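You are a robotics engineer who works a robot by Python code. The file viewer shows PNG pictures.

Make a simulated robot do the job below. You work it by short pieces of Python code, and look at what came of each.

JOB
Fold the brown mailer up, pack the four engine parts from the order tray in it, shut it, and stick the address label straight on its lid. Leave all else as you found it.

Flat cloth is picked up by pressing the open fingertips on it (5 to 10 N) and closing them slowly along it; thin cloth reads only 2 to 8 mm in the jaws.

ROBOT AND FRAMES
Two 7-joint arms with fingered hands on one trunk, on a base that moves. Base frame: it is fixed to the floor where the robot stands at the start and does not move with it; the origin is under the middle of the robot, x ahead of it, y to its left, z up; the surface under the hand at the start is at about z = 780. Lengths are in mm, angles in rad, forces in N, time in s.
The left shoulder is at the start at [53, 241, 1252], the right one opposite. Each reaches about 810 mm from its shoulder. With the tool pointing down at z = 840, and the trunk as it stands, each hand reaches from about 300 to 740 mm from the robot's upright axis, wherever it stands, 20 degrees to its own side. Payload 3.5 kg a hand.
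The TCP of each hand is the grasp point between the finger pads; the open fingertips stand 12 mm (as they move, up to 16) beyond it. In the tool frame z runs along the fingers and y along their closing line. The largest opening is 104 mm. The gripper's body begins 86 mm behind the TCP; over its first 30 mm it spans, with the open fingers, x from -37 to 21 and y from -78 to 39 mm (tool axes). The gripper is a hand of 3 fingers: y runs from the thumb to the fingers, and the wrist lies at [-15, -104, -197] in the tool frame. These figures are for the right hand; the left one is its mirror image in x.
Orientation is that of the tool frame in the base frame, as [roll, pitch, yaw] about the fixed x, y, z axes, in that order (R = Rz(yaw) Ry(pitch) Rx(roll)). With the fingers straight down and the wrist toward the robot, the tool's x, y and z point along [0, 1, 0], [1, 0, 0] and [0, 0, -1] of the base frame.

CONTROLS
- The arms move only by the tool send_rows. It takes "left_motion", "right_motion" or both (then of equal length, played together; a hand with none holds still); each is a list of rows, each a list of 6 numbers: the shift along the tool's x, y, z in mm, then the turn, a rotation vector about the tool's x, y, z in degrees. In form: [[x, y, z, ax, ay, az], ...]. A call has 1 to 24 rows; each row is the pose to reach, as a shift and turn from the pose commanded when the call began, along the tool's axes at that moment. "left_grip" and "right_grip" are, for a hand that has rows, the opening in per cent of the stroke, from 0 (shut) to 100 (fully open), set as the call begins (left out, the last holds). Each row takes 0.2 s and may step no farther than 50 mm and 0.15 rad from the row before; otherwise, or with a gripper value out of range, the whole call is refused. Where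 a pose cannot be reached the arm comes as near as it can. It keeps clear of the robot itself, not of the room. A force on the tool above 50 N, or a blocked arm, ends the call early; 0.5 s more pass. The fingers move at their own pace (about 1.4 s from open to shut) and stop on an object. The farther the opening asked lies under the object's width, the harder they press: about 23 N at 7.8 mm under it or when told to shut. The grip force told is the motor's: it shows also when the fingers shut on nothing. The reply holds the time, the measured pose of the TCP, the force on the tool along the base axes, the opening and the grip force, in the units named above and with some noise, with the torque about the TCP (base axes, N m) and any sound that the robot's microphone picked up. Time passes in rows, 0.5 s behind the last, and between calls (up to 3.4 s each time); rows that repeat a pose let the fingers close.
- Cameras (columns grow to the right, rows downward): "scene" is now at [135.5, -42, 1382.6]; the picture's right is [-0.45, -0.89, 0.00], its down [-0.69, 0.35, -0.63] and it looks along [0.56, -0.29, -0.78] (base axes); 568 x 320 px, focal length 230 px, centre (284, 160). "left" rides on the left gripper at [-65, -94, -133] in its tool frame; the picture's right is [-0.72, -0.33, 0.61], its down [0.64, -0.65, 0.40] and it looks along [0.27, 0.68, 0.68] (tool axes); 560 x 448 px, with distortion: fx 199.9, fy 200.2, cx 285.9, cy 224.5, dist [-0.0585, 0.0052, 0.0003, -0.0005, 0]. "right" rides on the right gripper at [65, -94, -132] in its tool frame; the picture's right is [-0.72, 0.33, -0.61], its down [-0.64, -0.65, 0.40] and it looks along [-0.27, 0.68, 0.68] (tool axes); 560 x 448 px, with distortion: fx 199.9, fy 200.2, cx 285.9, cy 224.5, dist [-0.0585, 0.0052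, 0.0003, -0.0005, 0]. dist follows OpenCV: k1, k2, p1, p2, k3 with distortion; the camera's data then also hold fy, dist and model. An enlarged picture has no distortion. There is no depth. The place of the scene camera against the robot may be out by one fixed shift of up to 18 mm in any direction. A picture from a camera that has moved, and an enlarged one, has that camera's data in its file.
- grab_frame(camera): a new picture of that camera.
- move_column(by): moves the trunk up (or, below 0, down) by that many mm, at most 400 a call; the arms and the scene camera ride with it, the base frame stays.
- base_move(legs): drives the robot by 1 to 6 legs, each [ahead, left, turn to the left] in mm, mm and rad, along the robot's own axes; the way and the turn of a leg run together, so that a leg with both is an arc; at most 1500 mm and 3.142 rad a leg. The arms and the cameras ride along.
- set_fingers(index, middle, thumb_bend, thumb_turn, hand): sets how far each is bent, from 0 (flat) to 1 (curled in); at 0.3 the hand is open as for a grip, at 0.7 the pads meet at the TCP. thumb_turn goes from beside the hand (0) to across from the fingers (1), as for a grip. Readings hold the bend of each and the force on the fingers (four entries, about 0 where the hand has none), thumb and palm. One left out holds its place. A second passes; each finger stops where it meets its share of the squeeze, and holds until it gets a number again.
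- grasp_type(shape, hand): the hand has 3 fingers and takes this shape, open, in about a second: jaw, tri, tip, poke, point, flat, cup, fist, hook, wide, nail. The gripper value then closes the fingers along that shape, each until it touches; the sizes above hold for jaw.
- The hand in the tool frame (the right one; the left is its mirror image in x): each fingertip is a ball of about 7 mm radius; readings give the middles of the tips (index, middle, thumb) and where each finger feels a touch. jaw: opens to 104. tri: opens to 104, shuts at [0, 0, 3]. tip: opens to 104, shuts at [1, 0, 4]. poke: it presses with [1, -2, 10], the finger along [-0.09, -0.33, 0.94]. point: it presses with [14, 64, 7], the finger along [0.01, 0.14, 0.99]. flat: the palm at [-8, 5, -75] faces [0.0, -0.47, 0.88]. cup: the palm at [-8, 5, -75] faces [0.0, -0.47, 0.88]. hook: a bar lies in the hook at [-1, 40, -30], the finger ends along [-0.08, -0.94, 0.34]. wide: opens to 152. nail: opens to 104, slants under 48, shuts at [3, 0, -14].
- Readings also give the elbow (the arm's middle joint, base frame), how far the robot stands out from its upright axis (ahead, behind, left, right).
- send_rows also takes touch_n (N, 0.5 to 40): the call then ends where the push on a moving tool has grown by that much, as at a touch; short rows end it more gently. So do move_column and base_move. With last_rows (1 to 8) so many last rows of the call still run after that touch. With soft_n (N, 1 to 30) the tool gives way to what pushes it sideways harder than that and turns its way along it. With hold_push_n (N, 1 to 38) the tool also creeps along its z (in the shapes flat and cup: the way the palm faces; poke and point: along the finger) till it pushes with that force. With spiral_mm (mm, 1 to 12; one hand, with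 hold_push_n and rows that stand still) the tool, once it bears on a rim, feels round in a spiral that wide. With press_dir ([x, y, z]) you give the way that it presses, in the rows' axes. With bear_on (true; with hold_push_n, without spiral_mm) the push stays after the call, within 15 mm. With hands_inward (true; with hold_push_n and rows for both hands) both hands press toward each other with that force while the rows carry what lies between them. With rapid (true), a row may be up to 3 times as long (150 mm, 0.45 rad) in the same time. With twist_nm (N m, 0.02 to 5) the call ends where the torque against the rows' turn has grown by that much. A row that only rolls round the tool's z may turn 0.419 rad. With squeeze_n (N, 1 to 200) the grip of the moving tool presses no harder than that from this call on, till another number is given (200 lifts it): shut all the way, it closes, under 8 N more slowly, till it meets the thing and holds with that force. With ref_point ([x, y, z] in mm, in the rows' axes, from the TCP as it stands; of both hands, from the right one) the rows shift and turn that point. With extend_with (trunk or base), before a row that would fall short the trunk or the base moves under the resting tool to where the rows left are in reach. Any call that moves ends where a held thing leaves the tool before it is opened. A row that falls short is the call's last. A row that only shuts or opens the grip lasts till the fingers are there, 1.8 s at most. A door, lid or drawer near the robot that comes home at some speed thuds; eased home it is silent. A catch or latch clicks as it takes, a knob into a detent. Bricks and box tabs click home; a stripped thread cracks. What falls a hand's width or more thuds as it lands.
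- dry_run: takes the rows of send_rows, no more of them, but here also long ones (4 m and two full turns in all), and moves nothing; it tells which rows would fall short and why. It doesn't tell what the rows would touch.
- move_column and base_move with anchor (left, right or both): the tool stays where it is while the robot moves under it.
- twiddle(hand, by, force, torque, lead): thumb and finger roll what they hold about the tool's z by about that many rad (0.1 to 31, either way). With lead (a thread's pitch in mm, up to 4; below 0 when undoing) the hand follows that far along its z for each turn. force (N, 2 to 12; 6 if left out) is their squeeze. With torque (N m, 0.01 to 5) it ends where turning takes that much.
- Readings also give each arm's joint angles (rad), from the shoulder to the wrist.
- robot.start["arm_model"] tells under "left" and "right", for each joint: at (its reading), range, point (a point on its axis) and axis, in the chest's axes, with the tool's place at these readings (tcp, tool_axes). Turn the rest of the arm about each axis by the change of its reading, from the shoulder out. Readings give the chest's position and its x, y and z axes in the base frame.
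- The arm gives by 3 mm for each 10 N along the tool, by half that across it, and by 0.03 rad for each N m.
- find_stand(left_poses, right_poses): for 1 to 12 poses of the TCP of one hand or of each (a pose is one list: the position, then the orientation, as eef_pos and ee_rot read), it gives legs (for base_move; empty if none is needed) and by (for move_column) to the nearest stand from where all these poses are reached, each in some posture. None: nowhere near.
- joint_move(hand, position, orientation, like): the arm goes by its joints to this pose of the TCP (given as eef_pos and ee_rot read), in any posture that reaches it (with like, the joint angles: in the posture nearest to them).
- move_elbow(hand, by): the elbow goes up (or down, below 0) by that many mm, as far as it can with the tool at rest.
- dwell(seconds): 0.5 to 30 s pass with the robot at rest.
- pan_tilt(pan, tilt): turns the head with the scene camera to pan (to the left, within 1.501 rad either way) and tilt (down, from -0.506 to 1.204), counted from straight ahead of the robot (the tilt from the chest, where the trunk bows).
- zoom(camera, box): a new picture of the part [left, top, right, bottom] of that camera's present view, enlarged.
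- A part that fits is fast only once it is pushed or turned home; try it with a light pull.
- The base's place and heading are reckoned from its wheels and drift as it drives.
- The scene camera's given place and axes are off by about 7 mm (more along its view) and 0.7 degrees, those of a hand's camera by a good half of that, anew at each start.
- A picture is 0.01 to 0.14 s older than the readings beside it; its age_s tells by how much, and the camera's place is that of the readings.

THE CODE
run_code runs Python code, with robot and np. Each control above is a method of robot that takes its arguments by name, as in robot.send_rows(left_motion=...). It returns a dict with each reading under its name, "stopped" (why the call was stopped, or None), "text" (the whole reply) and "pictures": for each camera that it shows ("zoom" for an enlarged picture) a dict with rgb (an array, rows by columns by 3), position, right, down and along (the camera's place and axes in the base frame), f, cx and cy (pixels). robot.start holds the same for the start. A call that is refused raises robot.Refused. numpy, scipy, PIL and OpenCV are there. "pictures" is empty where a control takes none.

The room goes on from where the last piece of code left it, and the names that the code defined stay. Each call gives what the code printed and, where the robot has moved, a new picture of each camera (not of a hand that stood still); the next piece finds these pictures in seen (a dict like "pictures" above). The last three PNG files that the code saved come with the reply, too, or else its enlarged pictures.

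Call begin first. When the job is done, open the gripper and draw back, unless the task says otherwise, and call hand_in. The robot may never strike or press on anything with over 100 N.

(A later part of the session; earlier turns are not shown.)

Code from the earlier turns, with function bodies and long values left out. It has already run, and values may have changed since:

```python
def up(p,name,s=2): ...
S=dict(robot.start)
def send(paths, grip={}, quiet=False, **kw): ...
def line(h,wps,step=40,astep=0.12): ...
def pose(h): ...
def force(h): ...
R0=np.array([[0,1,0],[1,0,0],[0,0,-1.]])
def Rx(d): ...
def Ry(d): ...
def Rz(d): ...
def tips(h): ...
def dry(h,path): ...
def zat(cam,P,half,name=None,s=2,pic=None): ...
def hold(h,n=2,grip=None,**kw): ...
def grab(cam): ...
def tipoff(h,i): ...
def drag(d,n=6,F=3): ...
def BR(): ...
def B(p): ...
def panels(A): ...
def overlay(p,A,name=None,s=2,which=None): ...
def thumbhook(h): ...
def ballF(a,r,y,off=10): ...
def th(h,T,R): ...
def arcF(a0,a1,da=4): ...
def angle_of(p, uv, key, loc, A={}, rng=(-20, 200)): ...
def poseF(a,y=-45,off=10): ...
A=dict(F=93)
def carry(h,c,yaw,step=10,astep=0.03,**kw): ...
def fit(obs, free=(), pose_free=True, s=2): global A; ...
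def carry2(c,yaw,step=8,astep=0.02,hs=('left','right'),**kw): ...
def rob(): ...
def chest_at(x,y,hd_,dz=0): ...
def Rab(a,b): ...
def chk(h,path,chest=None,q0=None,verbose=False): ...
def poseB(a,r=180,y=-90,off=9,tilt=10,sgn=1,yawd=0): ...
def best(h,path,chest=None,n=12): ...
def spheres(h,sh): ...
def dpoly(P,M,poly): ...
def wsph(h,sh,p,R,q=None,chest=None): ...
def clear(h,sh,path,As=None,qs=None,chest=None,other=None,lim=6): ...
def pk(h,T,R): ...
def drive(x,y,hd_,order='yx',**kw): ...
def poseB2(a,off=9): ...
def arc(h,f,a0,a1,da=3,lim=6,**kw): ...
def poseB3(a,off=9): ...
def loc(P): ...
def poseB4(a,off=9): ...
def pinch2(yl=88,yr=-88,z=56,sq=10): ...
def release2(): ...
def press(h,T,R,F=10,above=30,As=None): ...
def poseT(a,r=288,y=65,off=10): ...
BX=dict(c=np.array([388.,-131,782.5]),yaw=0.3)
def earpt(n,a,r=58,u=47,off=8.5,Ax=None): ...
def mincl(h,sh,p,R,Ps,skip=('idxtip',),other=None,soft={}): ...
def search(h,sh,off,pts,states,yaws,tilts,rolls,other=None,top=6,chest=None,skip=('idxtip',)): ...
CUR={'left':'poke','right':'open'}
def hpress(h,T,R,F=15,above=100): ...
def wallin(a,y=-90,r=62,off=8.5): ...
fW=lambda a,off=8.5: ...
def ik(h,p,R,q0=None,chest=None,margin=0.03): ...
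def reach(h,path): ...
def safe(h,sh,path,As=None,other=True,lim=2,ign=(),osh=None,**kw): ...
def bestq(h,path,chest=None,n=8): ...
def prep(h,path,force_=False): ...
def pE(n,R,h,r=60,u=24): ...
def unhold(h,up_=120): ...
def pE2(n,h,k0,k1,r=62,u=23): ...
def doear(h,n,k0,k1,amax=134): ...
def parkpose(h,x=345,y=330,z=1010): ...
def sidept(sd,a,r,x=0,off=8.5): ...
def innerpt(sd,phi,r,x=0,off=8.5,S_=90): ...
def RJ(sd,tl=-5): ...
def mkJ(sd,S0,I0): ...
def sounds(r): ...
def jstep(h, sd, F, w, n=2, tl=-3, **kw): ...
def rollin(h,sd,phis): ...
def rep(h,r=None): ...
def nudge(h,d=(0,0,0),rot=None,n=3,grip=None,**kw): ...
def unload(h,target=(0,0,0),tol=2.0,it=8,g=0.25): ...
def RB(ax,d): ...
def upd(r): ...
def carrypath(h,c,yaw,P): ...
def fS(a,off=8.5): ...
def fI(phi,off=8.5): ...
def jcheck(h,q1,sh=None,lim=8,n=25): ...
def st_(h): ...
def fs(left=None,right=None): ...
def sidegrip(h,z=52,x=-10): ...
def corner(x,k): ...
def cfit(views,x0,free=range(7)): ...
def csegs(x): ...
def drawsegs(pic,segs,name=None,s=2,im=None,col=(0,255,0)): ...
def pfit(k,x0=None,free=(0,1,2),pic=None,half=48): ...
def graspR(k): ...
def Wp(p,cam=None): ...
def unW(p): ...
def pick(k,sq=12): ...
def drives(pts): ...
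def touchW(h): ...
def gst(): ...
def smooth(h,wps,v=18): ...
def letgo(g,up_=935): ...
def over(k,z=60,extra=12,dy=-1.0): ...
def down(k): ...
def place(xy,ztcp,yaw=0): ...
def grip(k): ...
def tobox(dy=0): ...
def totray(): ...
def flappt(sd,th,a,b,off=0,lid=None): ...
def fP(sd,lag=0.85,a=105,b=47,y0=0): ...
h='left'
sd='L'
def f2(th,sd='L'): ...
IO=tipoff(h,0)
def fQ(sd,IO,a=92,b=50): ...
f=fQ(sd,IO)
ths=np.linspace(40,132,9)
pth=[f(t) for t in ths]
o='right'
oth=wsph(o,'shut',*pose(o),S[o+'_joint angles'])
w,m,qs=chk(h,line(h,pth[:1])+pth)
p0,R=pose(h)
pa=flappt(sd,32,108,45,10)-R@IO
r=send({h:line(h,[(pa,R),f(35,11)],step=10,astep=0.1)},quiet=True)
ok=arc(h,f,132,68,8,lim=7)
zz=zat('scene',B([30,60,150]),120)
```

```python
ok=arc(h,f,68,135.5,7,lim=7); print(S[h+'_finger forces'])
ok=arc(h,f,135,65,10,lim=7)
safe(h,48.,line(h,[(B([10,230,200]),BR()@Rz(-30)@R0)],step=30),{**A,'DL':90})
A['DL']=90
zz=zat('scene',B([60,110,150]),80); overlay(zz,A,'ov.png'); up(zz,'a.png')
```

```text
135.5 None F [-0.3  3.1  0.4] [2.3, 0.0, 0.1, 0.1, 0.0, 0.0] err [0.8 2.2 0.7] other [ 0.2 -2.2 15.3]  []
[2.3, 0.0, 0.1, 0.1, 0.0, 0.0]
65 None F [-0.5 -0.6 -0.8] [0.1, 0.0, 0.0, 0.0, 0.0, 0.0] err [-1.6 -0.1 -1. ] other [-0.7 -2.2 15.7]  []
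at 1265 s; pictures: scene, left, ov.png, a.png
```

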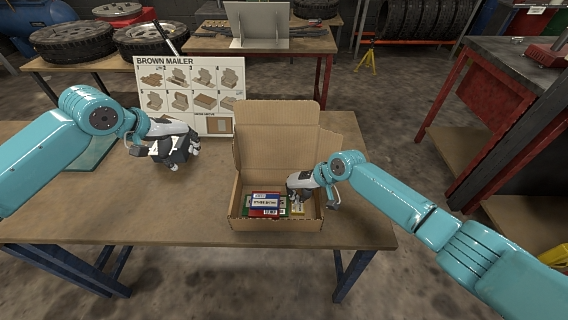

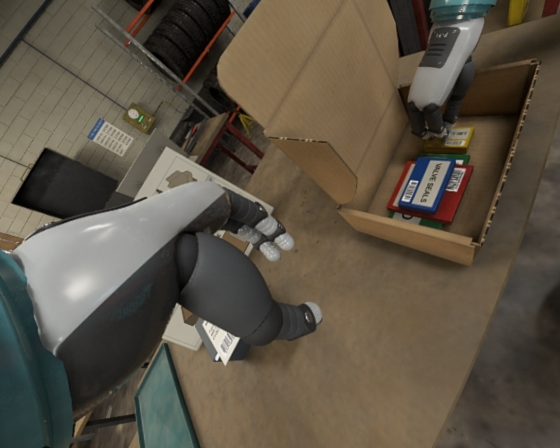

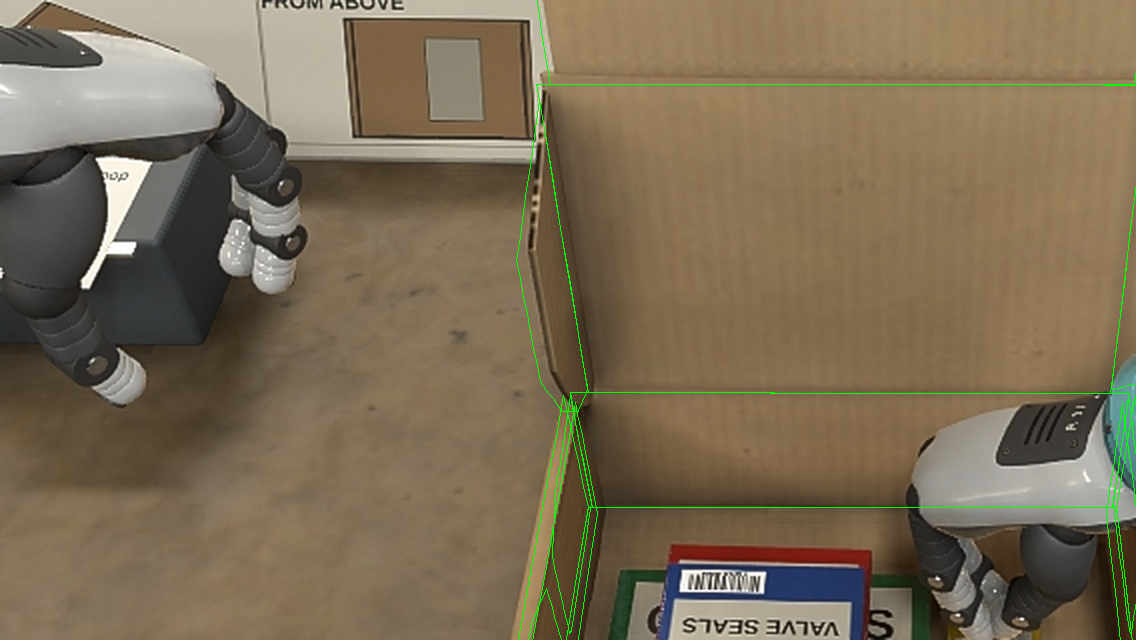

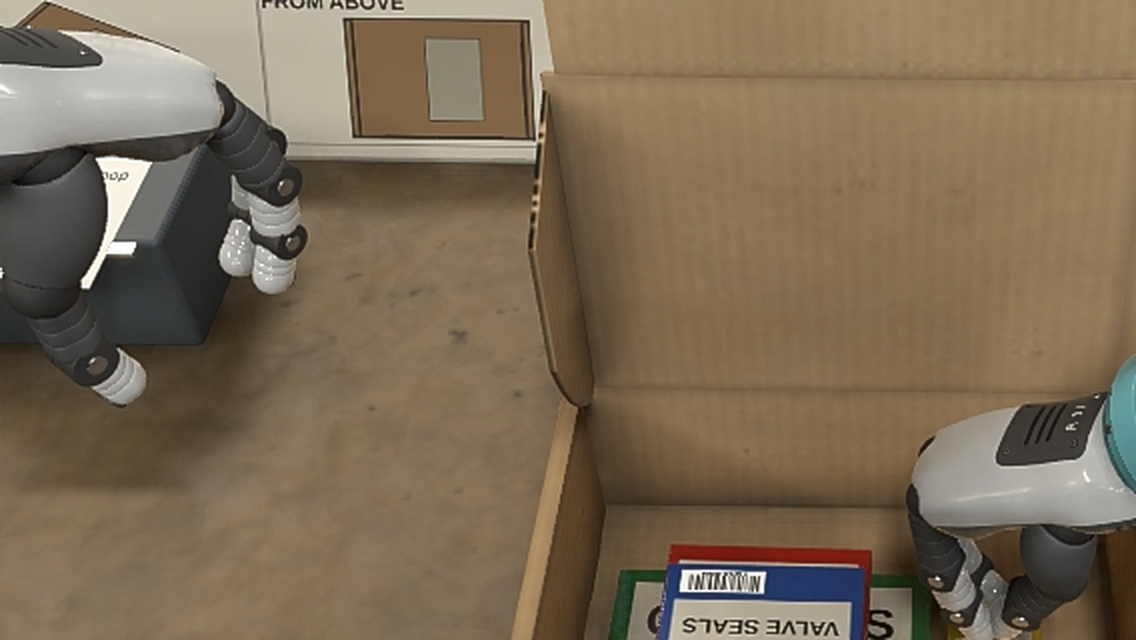

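```python
A['DL']=92; A['Lid']=-5
unhold('right',130)
safe('right','shut',line('right',[(B([-20,-240,230]),BR()@Rz(30)@R0)],step=35))
hold('right',3,30,squeeze_n=200); CUR['right']=30.
hold('left',6,0,squeeze_n=10); CUR['left']='shut'
safe('left','shut',line('left',[(B([-60,170,215]),BR()@Rz(-45)@R0),(B([-40,70,185]),BR()@Rz(-45)@R0)],step=30))
hpress('left',B([0,35,35+12]),BR()@Rz(-45)@R0,F=16,above=100)
zz=zat('scene',B([30,0,150]),140); overlay(zz,A,'ov.png')
```

```text
hold left [ 0.4 34.4 47.9] [-1.   2.8 16. ] [0.1, 0.0, 0.1, 0.1, 21.9, 0.0]
at 1280 s; pictures: scene, right, left, ov.png
```

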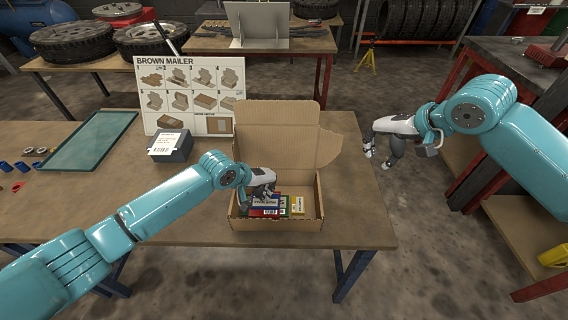

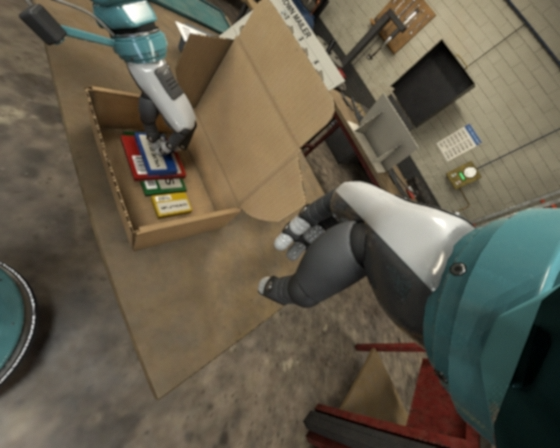

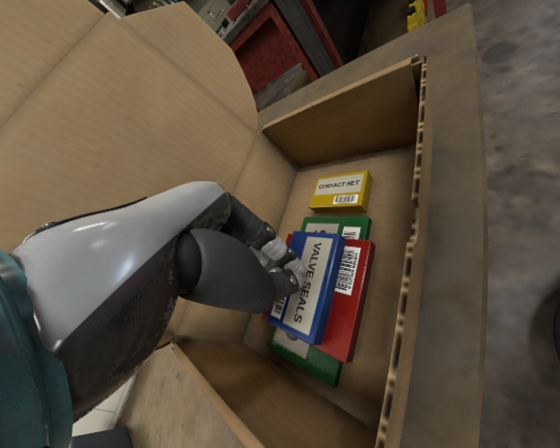

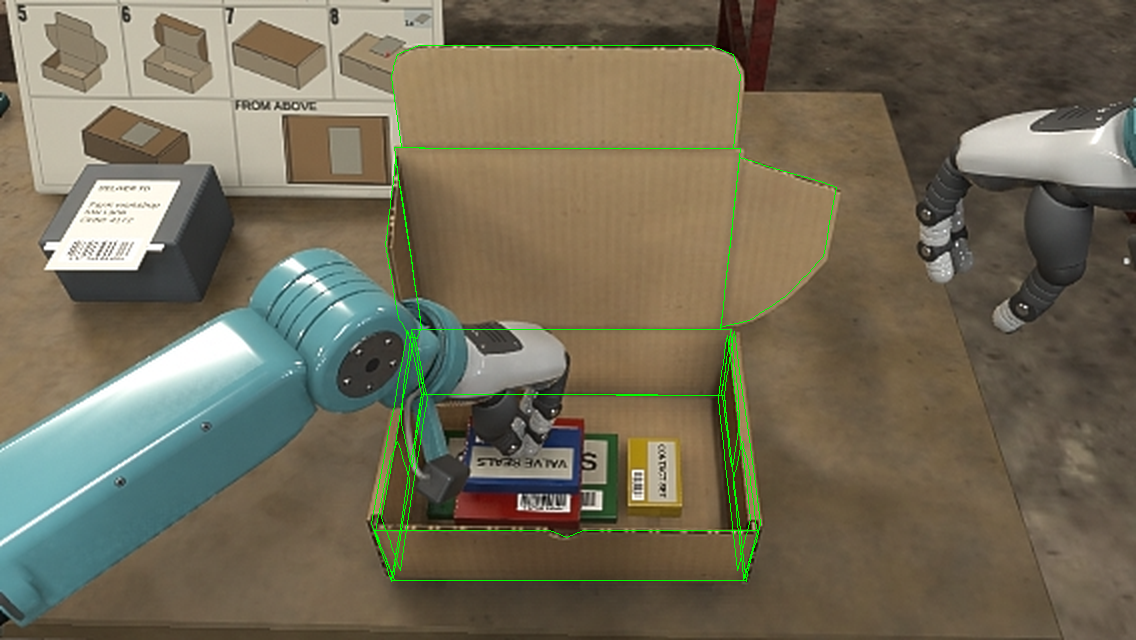

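```python
h='right'; sd='R'; BX['yaw']-=0.3; BX['c'][1]-=0.5
f=lambda th:f2(th,'R'); P,R=f(0)
safe(h,30.,line(h,[(B([30,-210,265]),BR()@Rz(10)@R0),(P+[-2,0,70],R)],step=35))
r=send({h:line(h,[(P+[-2,0,0],R)],step=12)},touch_n=2.5,quiet=True); print(r['stopped'])
if not r['stopped']:
    r=hold(h,6,0,squeeze_n=16); st_(h); CUR[h]='shut'
    ths=np.linspace(0,85,9); oth=wsph('left','shut',*pose('left'),S['left_joint angles']); pth=[f(t) for t in ths]
    print({k:v for k,v in clear(h,'shut',pth,[{**A,'DR':t} for t in ths],qs=chk(h,pth)[2],other=oth,lim=15).items() if 'DR' not in k})
    ok=arc(h,f,0,40,5,lim=8); st_(h)
zz=zat('scene',B([30,-60,150]),120); overlay(zz,{**A,'DR':40},'ov.png')
```

```text
None
fing [ 103.2 -162.7  184. ] thumb [  91.  -161.3  185.3] w 0.0 ff [9.3, 5.6, 0.1, 0.0, 15.0, 0.1] F [-0.7 -2.5  0.6] other [-2.3  3.4 16.2]
{}
40 None F [-0.4 -1.5 -4.6] [8.1, 8.2, 0.0, 0.0, 14.6, 0.0] err [-2.2 -2.  -0.1] other [-1.   1.9 16.2]  []
fing [  71.6 -159.2  186.7] thumb [  64.1 -148.7  188.6] w 0.0 ff [8.1, 8.2, 0.0, 0.0, 14.6, 0.0] F [-0.3 -1.5 -4.6] other [-1.1  1.8 16.2]
at 1291 s; pictures: scene, right, ov.png
```

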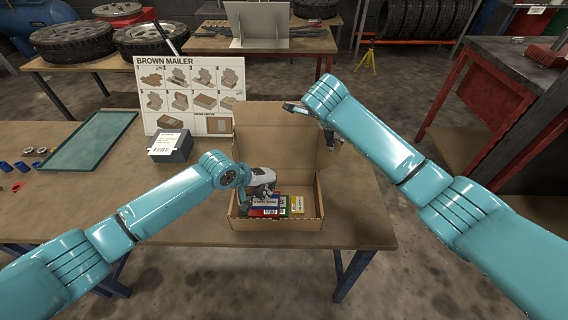

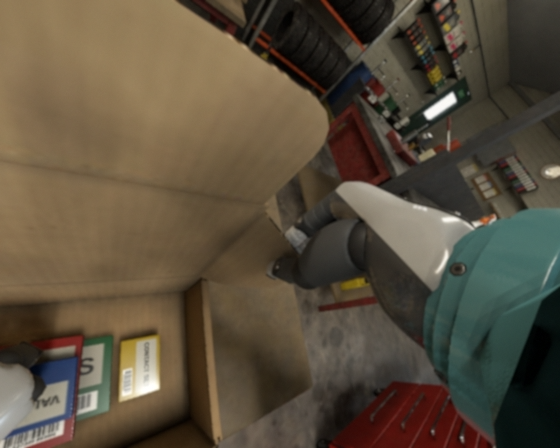

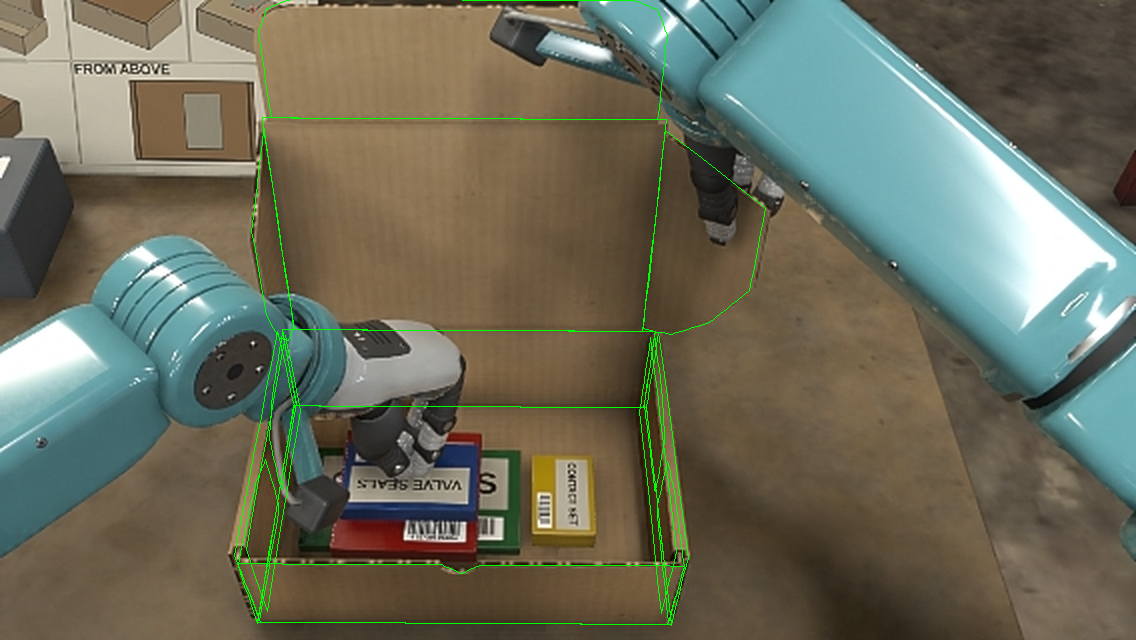

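```python
hold(h,1,0,squeeze_n=8)
g=lambda th:(f2(th,'R')[0]+[0,0,-2.5],f2(th,'R')[1])
ok=arc(h,g,40,85,5,lim=8); st_(h)
if ok:
    hold(h,4,48,squeeze_n=200); CUR[h]=48.; IO=tipoff(h,0); print(IO)
    f=fQ(sd,IO); ths=np.linspace(40,136,9); pth=[f(t) for t in ths]; w,m,qs=chk(h,line(h,pth[:1])+pth); print(w,m)
    c=clear(h,48.,pth,[{**A,'DR':t} for t in ths],qs=qs[-9:],other=oth,lim=12); print(c)
    if all('DR' in k for k in c):
        p0,R=pose(h); pa=flappt(sd,32,108,45,10)-R@IO
        r=send({h:line(h,[(pa,R),f(35,11)],step=10,astep=0.1)},quiet=True); print(r['stopped'],force(h),S[h+'_finger forces'])
        ok=arc(h,f,40,80,5,lim=7) and arc(h,f,80,112,4,lim=7)
zz=zat('scene',B([30,-60,150]),120); overlay(zz,{**A,'DR':112},'ov.png')
```

```text
85 None F [-1.4 -4.9  1.4] [11.8, 0.3, 0.0, 0.1, 6.9, 0.1] err [ 2.  -1.3  2.9] other [-0.7  2.  15.7]  []
fing [  59.7 -128.4  189.7] thumb [  55.6 -113.5  190.6] w 0.0 ff [11.8, 0.3, 0.0, 0.1, 6.9, 0.1] F [-1.2 -5.   1.4] other [-0.8  1.9 15.7]
[ 5.8 32.   3.5]
0.1 0.17
{'idx/DR': (-2.0, 1), 'idxtip/DR': (-0.8, 0), 'mid/DR': (9.6, 0), 'midtip/DR': (7.1, 0)}
None [-0.6  0.9 -0.1] [0.1, 0.1, 0.0, 0.0, 0.1, 0.0]
80 None F [ 0.6 -1.6 -1.2] [1.6, 0.1, 0.0, 0.1, 0.0, 0.0] err [-1.5 -1.1 -0.7] other [-0.4  1.3 15.8]  []
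112 None F [ 0.7 -2.4  0.1] [2.5, 0.0, 0.1, 0.0, 0.0, 0.0] err [-1.   0.2  1. ] other [-1.1  2.1 14.9]  []
at 1305 s; pictures: scene, right, ov.png
```

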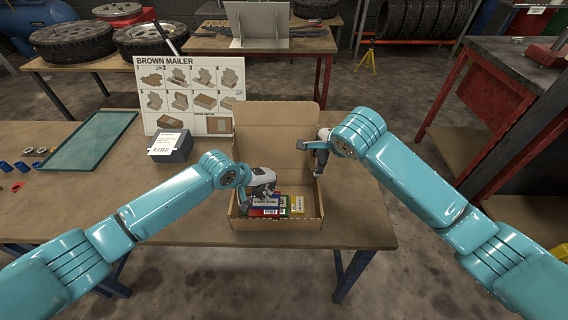

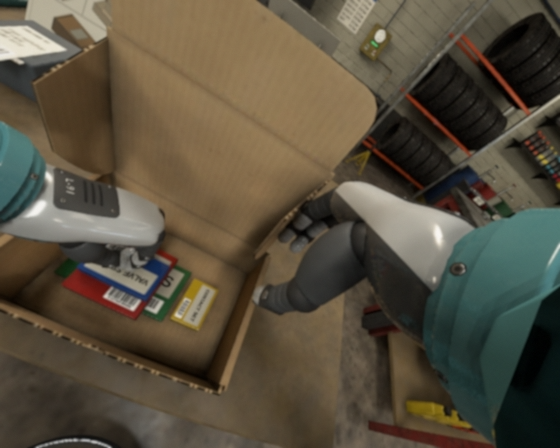

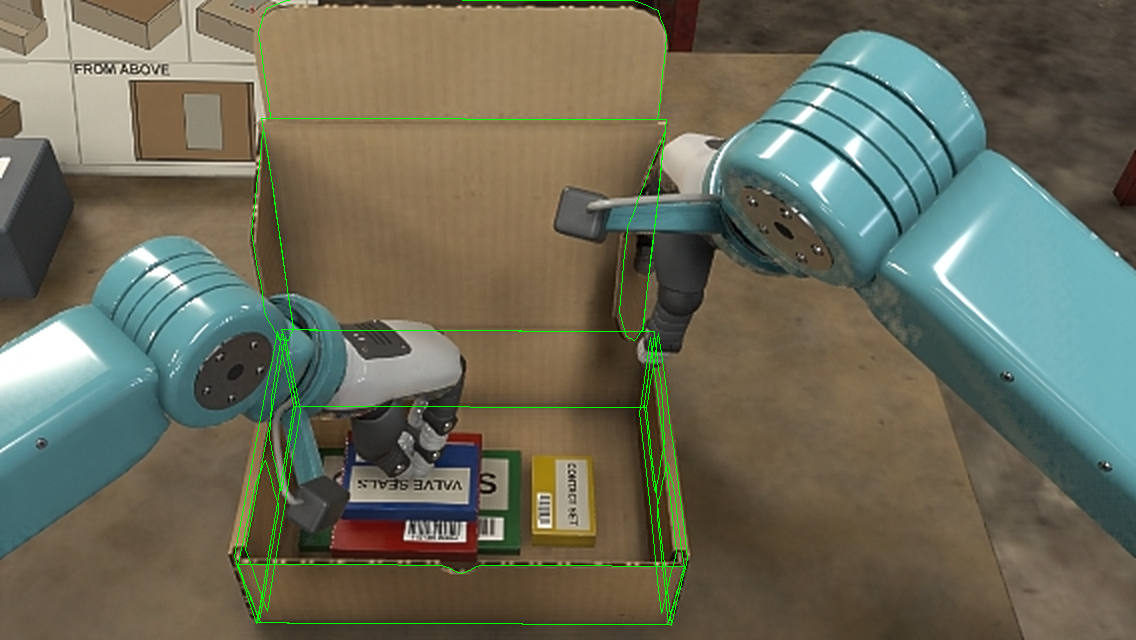

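```python
ok=arc(h,f,112,132,4,lim=7)
ok=arc(h,f,132,62,10,lim=7)
zz=zat('scene',B([60,-110,150]),80); overlay(zz,{**A,'DR':90},'ov.png'); up(zz,'a.png')
```

```text
132 None F [-1.6 -2.9  0.6] [2.7, 0.0, 0.0, 0.0, 0.0, 0.0] err [ 0.6 -0.9 -0.7] other [-0.7  2.1 15.6]  []
62 None F [ 0.4 -0.6  0.1] [0.0, 0.0, 0.1, 0.0, 0.1, 0.0] err [1.1 0.4 0.9] other [-0.4  1.2 15.3]  []
at 1308 s; pictures: scene, right, ov.png, a.png
```

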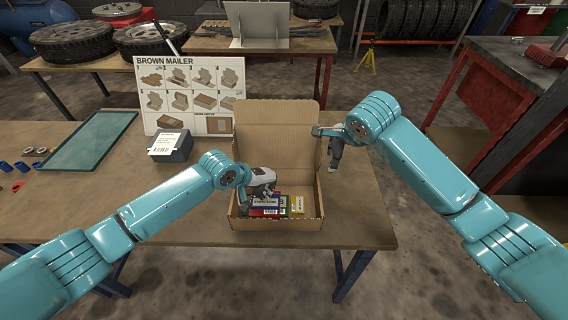

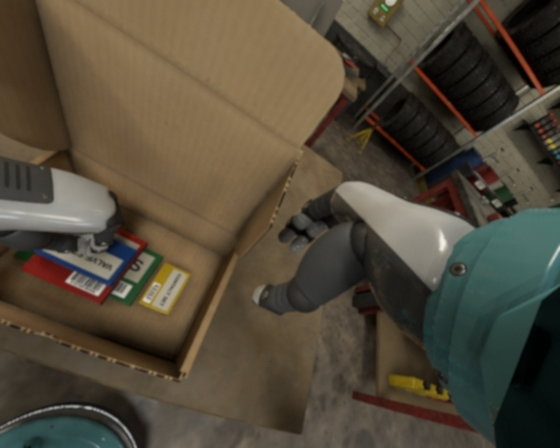

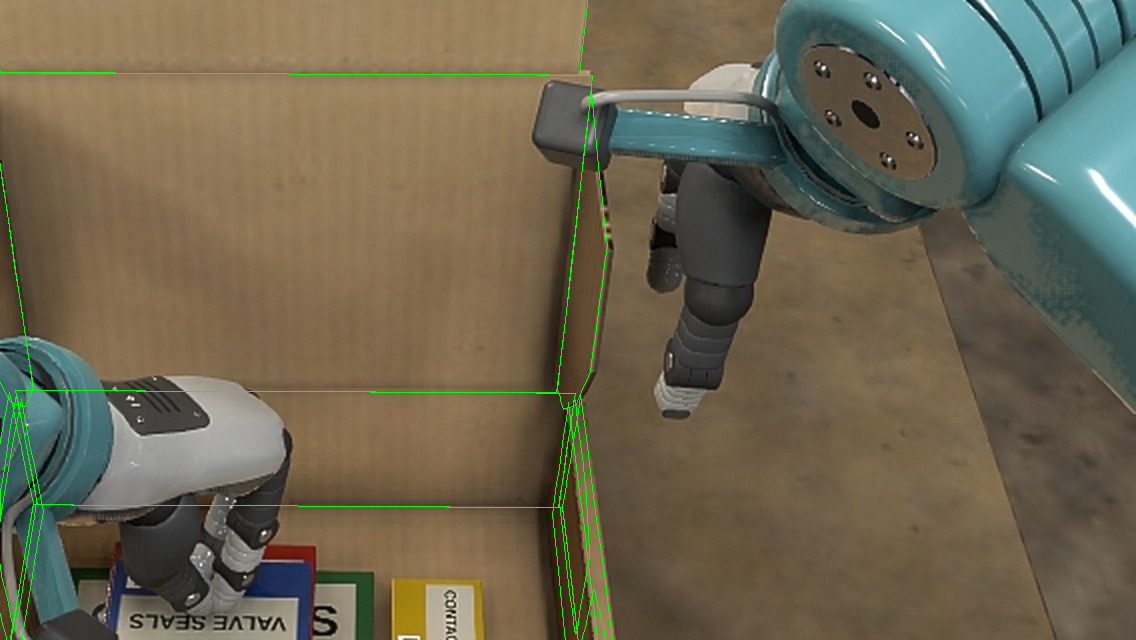

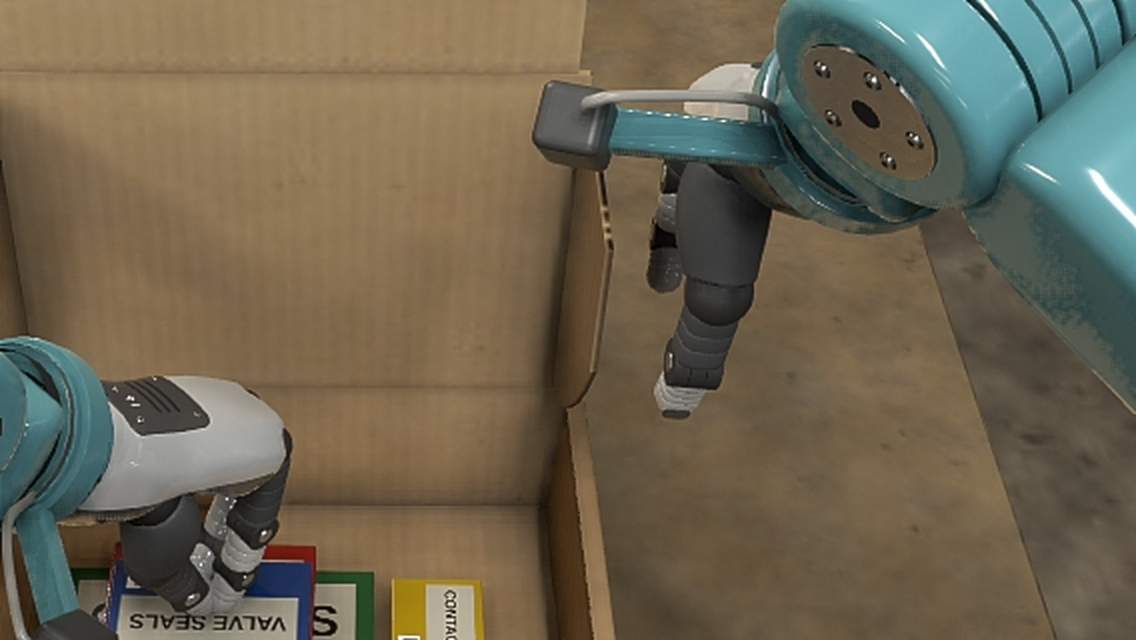

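```python
ok=arc(h,f,62,137,7,lim=7); print(S[h+'_finger forces'])
ok=arc(h,f,137,62,10,lim=7)
A['DR']=92
safe(h,48.,line(h,[(B([10,-230,230]),BR()@Rz(30)@R0)],step=30))
pp=grab('scene'); za=zat('scene',B([60,-115,130]),50,pic=pp); zb=zat('scene',B([60,115,130]),50,pic=pp)
overlay(za,A,'ov.png'); up(za,'a.png'); up(zb,'b.png')
```

```text
137 None F [-1.6 -1.5  0.3] [2.2, 0.0, 0.1, 0.0, 0.0, 0.0] err [-0.7  1.6 -0.5] other [-0.1  1.1 15.2]  []
[2.2, 0.0, 0.1, 0.0, 0.0, 0.0]
62 None F [0.7 0.2 0. ] [0.0, 0.1, 0.1, 0.0, 0.1, 0.1] err [ 0.3 -0.5  0.1] other [ 0.1  1.1 14.6]  []
at 1316 s; pictures: scene, right, ov.png, a.png, b.png
```

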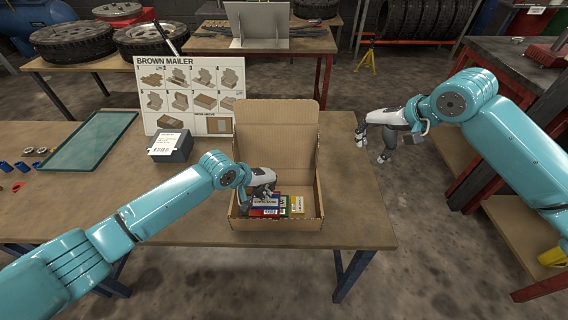

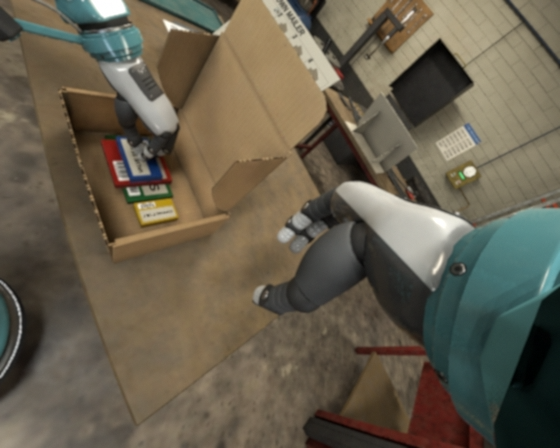

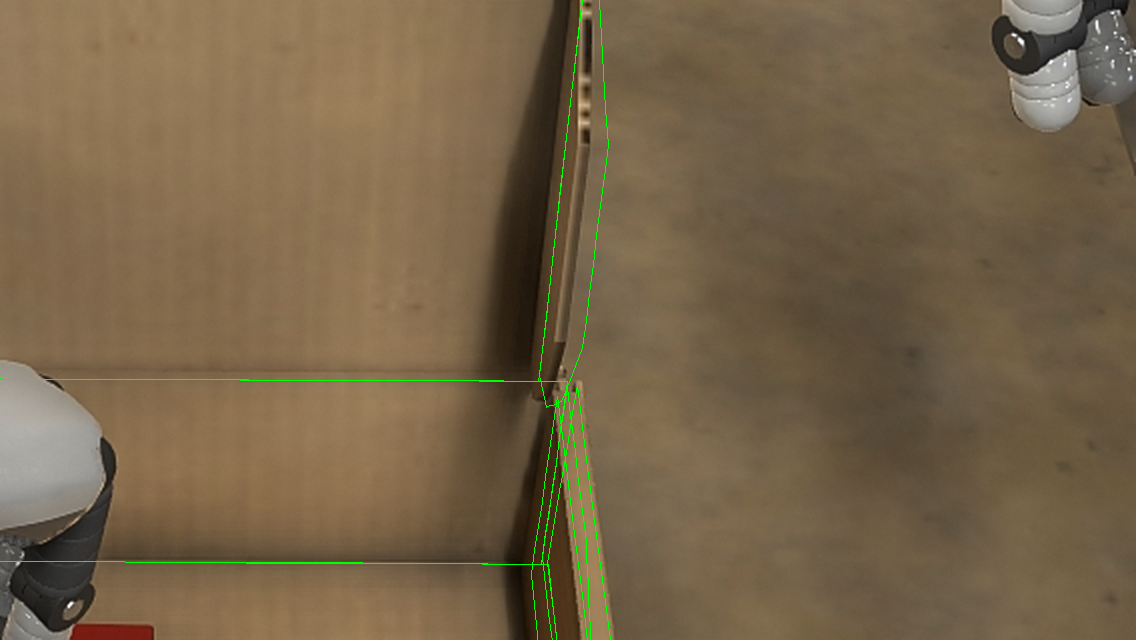

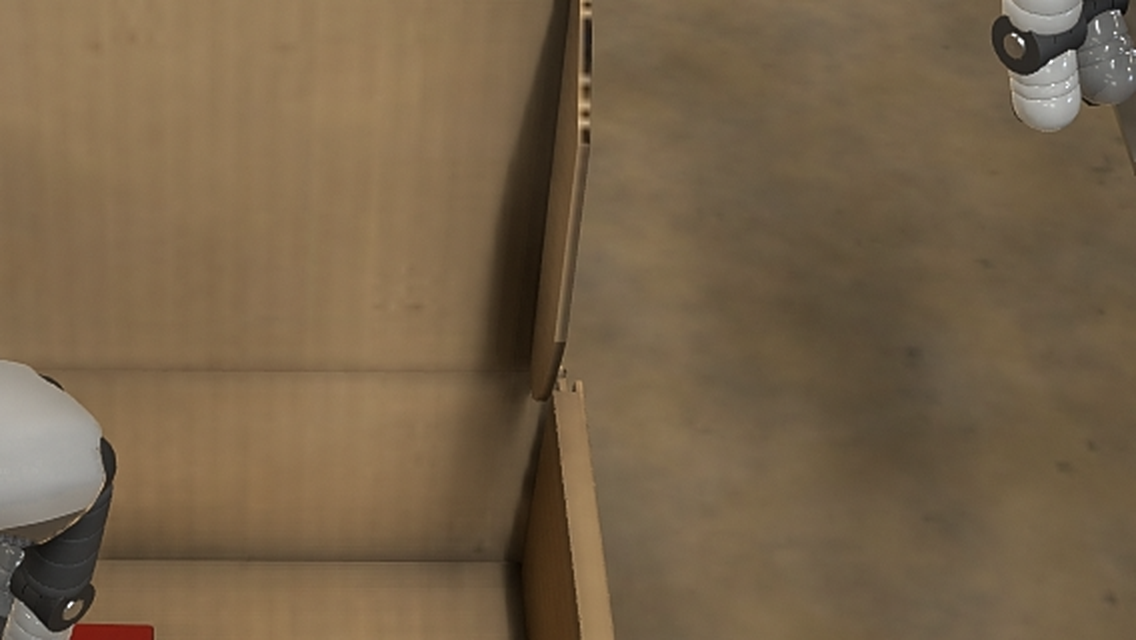

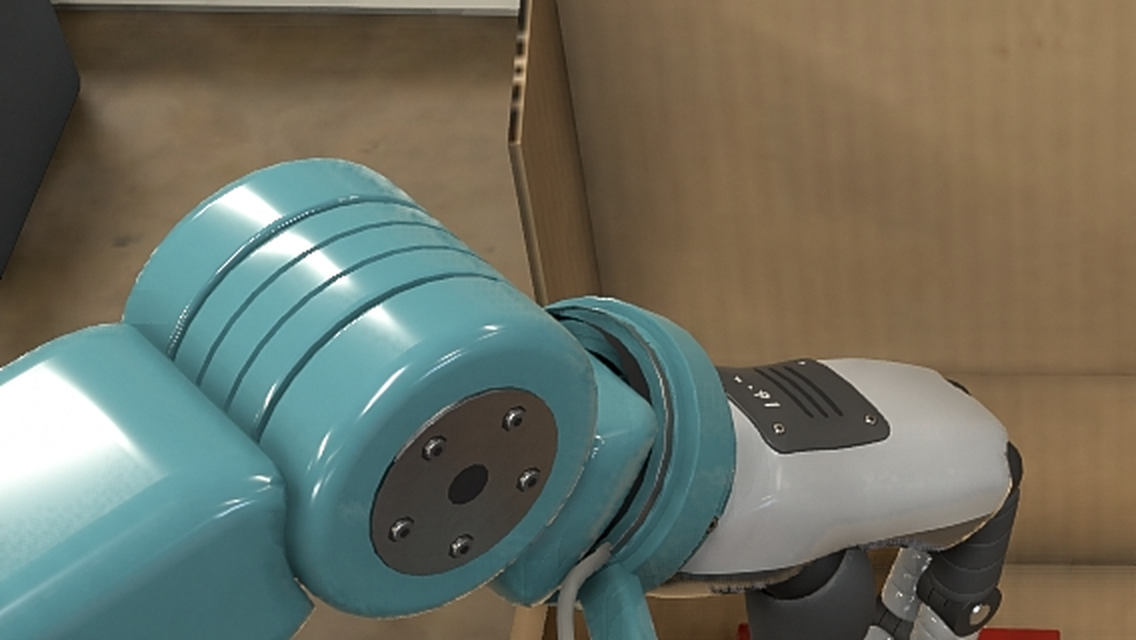

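```python
A.update(DR=96,DL=92,Lid=-6)
def tuckpt(lid,tau,t,y=0,off=0):
    M=panels({**A,'Lid':lid,'T':tau})['T'][0]; return (M@[t,y,-off,1])[:3]
def fT(y,lid1,tau1=100,t=13,lead=16,l0=-6):
    def st(u): return np.interp(u,[0,15,tau1],[l0,l0,lid1]),max(u,0)
    def f(u):
        lid,tau=st(u); ab=lid+(A['B']-90)+tau+min(lead,lead+u)
        R=BR()@Ry(-ab)@R0
        return tuckpt(lid,tau,t,y)-R@[0,0,3.5],R
    return f,st
h='right'
for hy in (35,64):
  pl,Rl=pose('left'); pl=pl+BR()@[0,hy-35,0]; oth=wsph('left','shut',pl,Rl,ik('left',pl,Rl)[0])
  for y,lid1 in((-70,-35),(-70,-25),(-60,-40)):
    f,st=fT(y,lid1); us=np.r_[-16,np.linspace(0,100,9)]; pth=[f(u) for u in us]; As=[{**A,'Lid':st(u)[0],'T':st(u)[1]} for u in us]
    o=bestq(h,[(pth[0][0]+[10,0,85],pth[0][1])]+pth); w,m,qs=o[0]
    print(hy,y,lid1,w,m,np.round(qs[0],2).tolist(),np.round(qs[-1],2).tolist(),{k:v for k,v in clear(h,'shut',pth,As,qs=qs[1:],other=oth,lim=8).items() if 'tip' not in k})
print(S['right_joint angles'])
```

```text
35 -70 -35 0.1 0.4 [1.75, 0.06, -1.45, 0.77, 1.21, -1.35, 0.73] [0.93, 0.0, -1.31, 0.66, -1.51, -1.1, 2.42] {'idx/T': (-2.0, 9), 'mid/T': (-0.6, 1), 'thb/T': (0.7, 0), 'thb/Lid': (4.9, 9), 'cam/other': (-33.9, 9)}
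35 -70 -25 0.1 0.36 [1.75, 0.06, -1.45, 0.77, 1.21, -1.35, 0.73] [0.91, -0.04, -1.36, 0.54, -1.63, -1.29, 2.54] {'idx/T': (-2.0, 9), 'mid/T': (-0.6, 1), 'thb/T': (0.7, 0), 'cam/other': (-28.7, 9), 'thb/Lid': (4.9, 9), 'wrist/F': (-1.1, 9), 'wrist/FR': (5.3, 9), 'wrist/SR': (3.2, 9), 'wrist/IR': (-0.4, 9)}
35 -60 -40 0.1 0.37 [1.75, 0.02, -1.44, 0.73, 1.21, -1.35, 0.72] [0.96, -0.03, -1.3, 0.63, -1.43, -1.02, 2.37] {'idx/T': (-2.0, 9), 'mid/T': (-0.6, 1), 'thb/T': (0.7, 0), 'cam/other': (-35.2, 9), 'thb/Lid': (4.9, 9)}
64 -70 -35 0.1 0.4 [1.75, 0.06, -1.45, 0.77, 1.21, -1.35, 0.73] [0.93, 0.0, -1.31, 0.66, -1.51, -1.1, 2.42] {'idx/T': (-2.0, 9), 'mid/T': (-0.6, 1), 'thb/T': (0.7, 0), 'thb/Lid': (4.9, 9), 'cam/other': (-6.0, 9)}
64 -70 -25 0.1 0.36 [1.75, 0.06, -1.45, 0.77, 1.21, -1.35, 0.73] [0.91, -0.04, -1.36, 0.54, -1.63, -1.29, 2.54] {'idx/T': (-2.0, 9), 'mid/T': (-0.6, 1), 'thb/T': (0.7, 0), 'thb/Lid': (4.9, 9), 'wrist/F': (-1.1, 9), 'wrist/FR': (5.3, 9), 'wrist/SR': (3.2, 9), 'wrist/IR': (-0.4, 9), 'cam/other': (-5.7, 9)}
64 -60 -40 0.1 0.37 [1.75, 0.02, -1.44, 0.73, 1.21, -1.35, 0.72] [0.96, -0.03, -1.3, 0.63, -1.43, -1.02, 2.37] {'idx/T': (-2.0, 9), 'mid/T': (-0.6, 1), 'thb/T': (0.7, 0), 'thb/Lid': (4.9, 9), 'cam/other': (-14.1, 9)}
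[0.904, 0.723, -0.649, 1.772, 0.969, -1.346, 0.15]
at 1316 s; pictures: none, as the robot has not moved
```

```python
unhold('left',22)
hpress('left',B([-2,63,35+12]),BR()@Rz(-45)@R0,F=16,above=22)
oth=wsph('left','shut',*pose('left'),S['left_joint angles'])
f,st=fT(-76,-32,tau1=92); us=np.r_[-16,np.linspace(0,92,12)]; pth=[f(u) for u in us]; As=[{**A,'Lid':st(u)[0],'T':st(u)[1]} for u in us]
hold(h,3,30); CUR[h]=30.
P,R=pth[0]; upv=-R[:,2]
safe(h,30.,line(h,[(B([40,-200,340]),BR()@Rz(15)@R0),(P+upv*90,R)],step=35))
w,m,qs=chk(h,pth); print(w,m,np.round(qs,2)[::2]); print({k:v for k,v in clear(h,'shut',pth,As,qs=qs,other=oth,lim=8).items() if 'tip' not in k})
print(dry(h,pth)[:300])
zz=zat('scene',B([60,0,200]),140); overlay(zz,A,'ov.png')
```

```text
hold left [-0.3 62.9 47.5] [-1.7  2.8 14.6] [0.0, 0.0, 0.1, 0.1, 21.5, 0.1]
0.0 0.52 [[ 1.5  0.1 -1.2  0.9  0.9 -1.4  0.8]
 [ 1.4  0.3 -1.4  1.5  0.5 -1.3  1.2]
 [ 1.2  0.3 -1.2  1.6  0.1 -1.2  1.2]
 [ 1.   0.3 -1.1  1.6 -0.3 -1.1  1.2]
 [ 0.9  0.2 -1.1  1.4 -0.7 -0.9  1.4]
 [ 0.8  0.2 -1.1  1.3 -1.1 -0.9  1.8]
 [ 0.9  0.1 -1.2  0.9 -1.4 -1.   2.2]]
{'idx/T': (-2.0, 12), 'mid/T': (-0.6, 1), 'thb/T': (0.7, 0), 'thb/Lid': (6.7, 12), 'cam/other': (7.3, 12)}
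every row is in reach
right fingertips at the last pose, as now bent (base frame): [[607.0, -460.0, 1018.0], [602.0, -476.0, 1018.0], [592.0, -460.0, 973.0]]
at 1323 s; pictures: scene, right, left, ov.png
```

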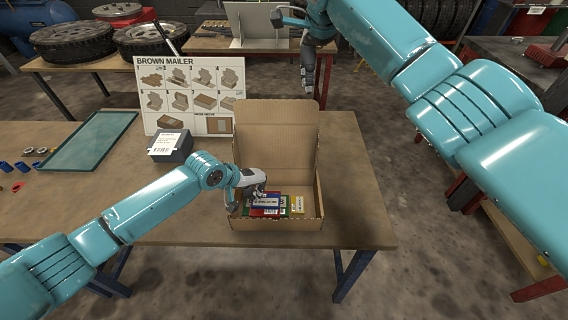

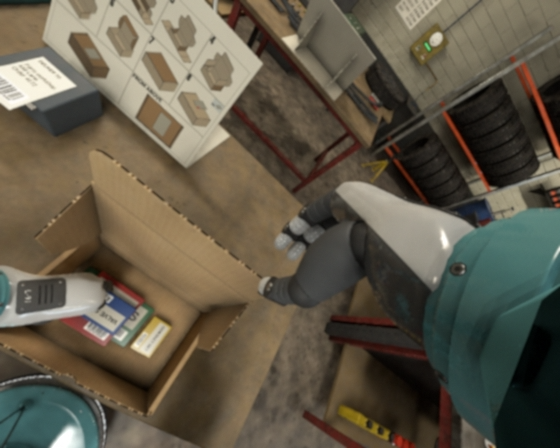

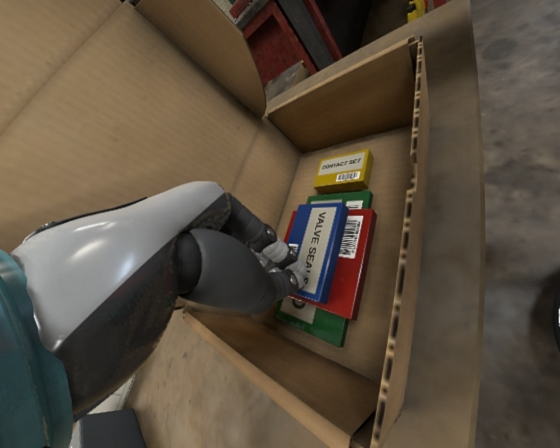

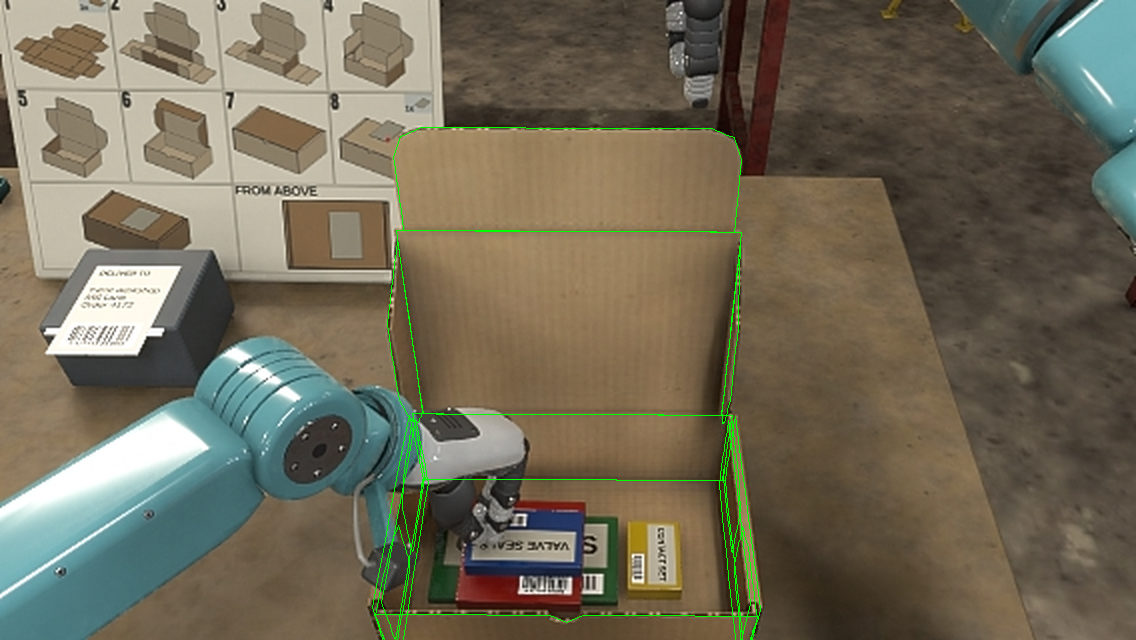

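```python
r=send({h:line(h,[(P,R)],step=12)},touch_n=2.5,quiet=True); print(r['stopped'],force(h))
if not r['stopped']:
    r=hold(h,6,0,squeeze_n=14); st_(h); CUR[h]='shut'; print(S[h+'_touch'])
    ok=arc(h,f,-16,15,5,lim=8); st_(h); print(S[h+'_touch'])
    if ok: ok=arc(h,f,15,40,5,lim=8); st_(h); print(S[h+'_touch'])
zz=zat('scene',B([60,0,200]),140); overlay(zz,{**A,'Lid':st(40)[0],'T':40},'ov.png')
```

```text
None [ 0.3  0.4 -0.8]
fing [118.6 -77.4 245.1] thumb [106.1 -76.1 248. ] w 0.2 ff [10.5, 3.0, 0.1, 0.1, 13.8, 0.0] F [-0.  -1.7  0.4] other [-1.8  1.6 15.7]
[[8.2, 0.4, 4.1], [-11.0, 0.1, 3.3], [0.3, -3.4, 3.6]]
15 None F [-1.8  0.6  1. ] [14.9, 4.2, 0.0, 0.0, 17.7, 0.0] err [-2.   4.2 -0.7] other [ 0.1  0.3 15.1]  []
fing [110.4 -76.1 248.6] thumb [ 98.4 -73.9 244.8] w 0.2 ff [14.9, 4.2, 0.0, 0.0, 17.7, 0.0] F [-1.8  0.5  1. ] other [ 0.1  0.3 15.1]
[[0.5, 1.0, 2.9], [-8.5, 2.0, 1.5], [-2.6, -2.5, 3.7]]
40 None F [-2.4  4.7  3. ] [13.1, 3.5, 0.1, 0.0, 16.6, 0.0] err [0.8 1.7 1.9] other [-0.1  1.3 13.9]  []
fing [132.  -78.  245.8] thumb [120.6 -73.1 238.8] w 0.2 ff [13.1, 3.5, 0.1, 0.0, 16.6, 0.0] F [-2.6  4.6  3. ] other [-0.1  1.3 13.9]
[[2.7, -0.5, 2.5], [-10.0, 1.1, 2.2], [1.0, -4.0, 5.2]]
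at 1334 s; pictures: scene, right, ov.png
```

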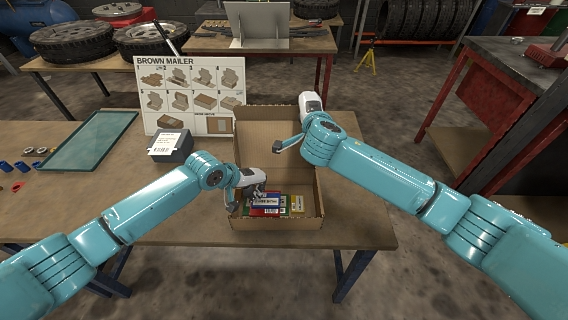

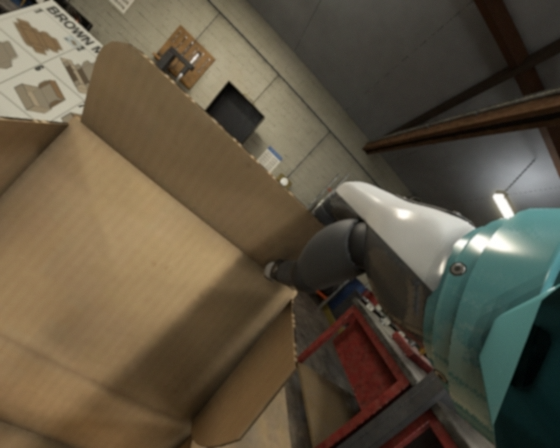

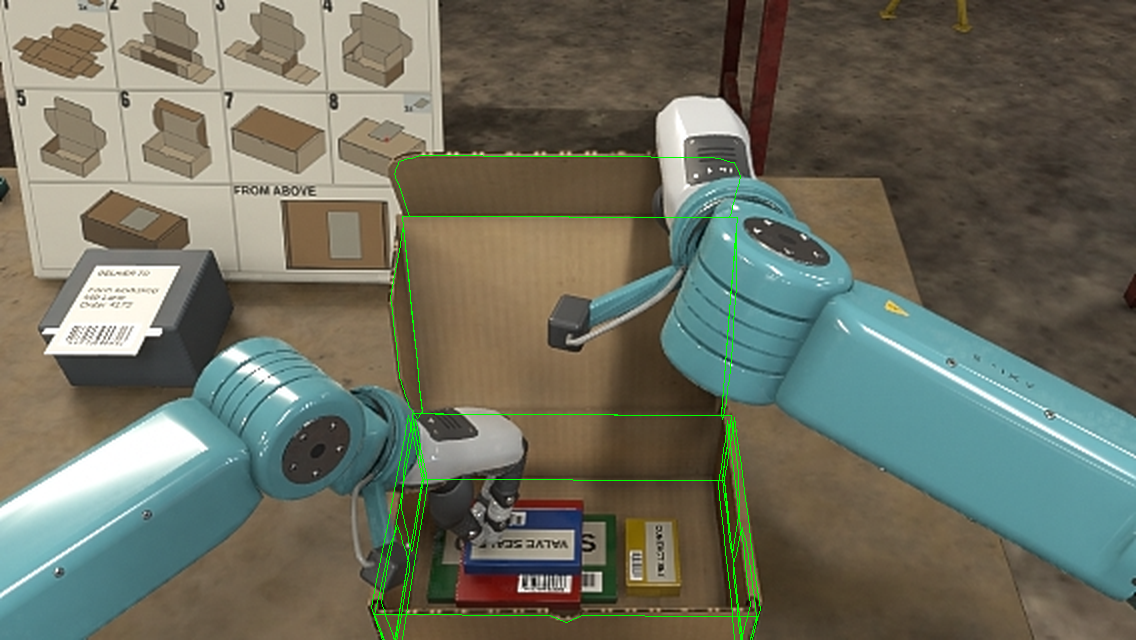

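```python
hold(h,1,0,squeeze_n=10)
ok=arc(h,f,40,68,4,lim=9); st_(h)
if ok: ok=arc(h,f,68,92,4,lim=9); st_(h)
zz=zat('scene',B([60,0,200]),140); overlay(zz,{**A,'Lid':st(92)[0],'T':92},'ov.png')
```

```text
68 None F [0.1 6.  6.6] [10.9, 3.3, 0.0, 0.0, 9.9, 0.0] err [-0.1 -0.2  3.7] other [-0.8  1.7 17.4]  []
fing [152.2 -78.6 237.2] thumb [142.4 -75.1 226.5] w 0.2 ff [10.9, 3.3, 0.0, 0.0, 9.9, 0.0] F [-0.1  6.   6.6] other [-0.9  1.7 17.4]
92 None F [2.2 5.9 9.6] [10.9, 5.2, 0.1, 0.0, 12.9, 0.0] err [2.3 0.2 0.2] other [-0.4  3.1 17.4]  []
fing [170.3 -78.6 222.5] thumb [164.6 -77.7 211.3] w 0.2 ff [10.9, 5.2, 0.1, 0.0, 12.9, 0.0] F [2.  6.  9.6] other [-0.6  3.1 17.4]
at 1339 s; pictures: scene, right, ov.png
```

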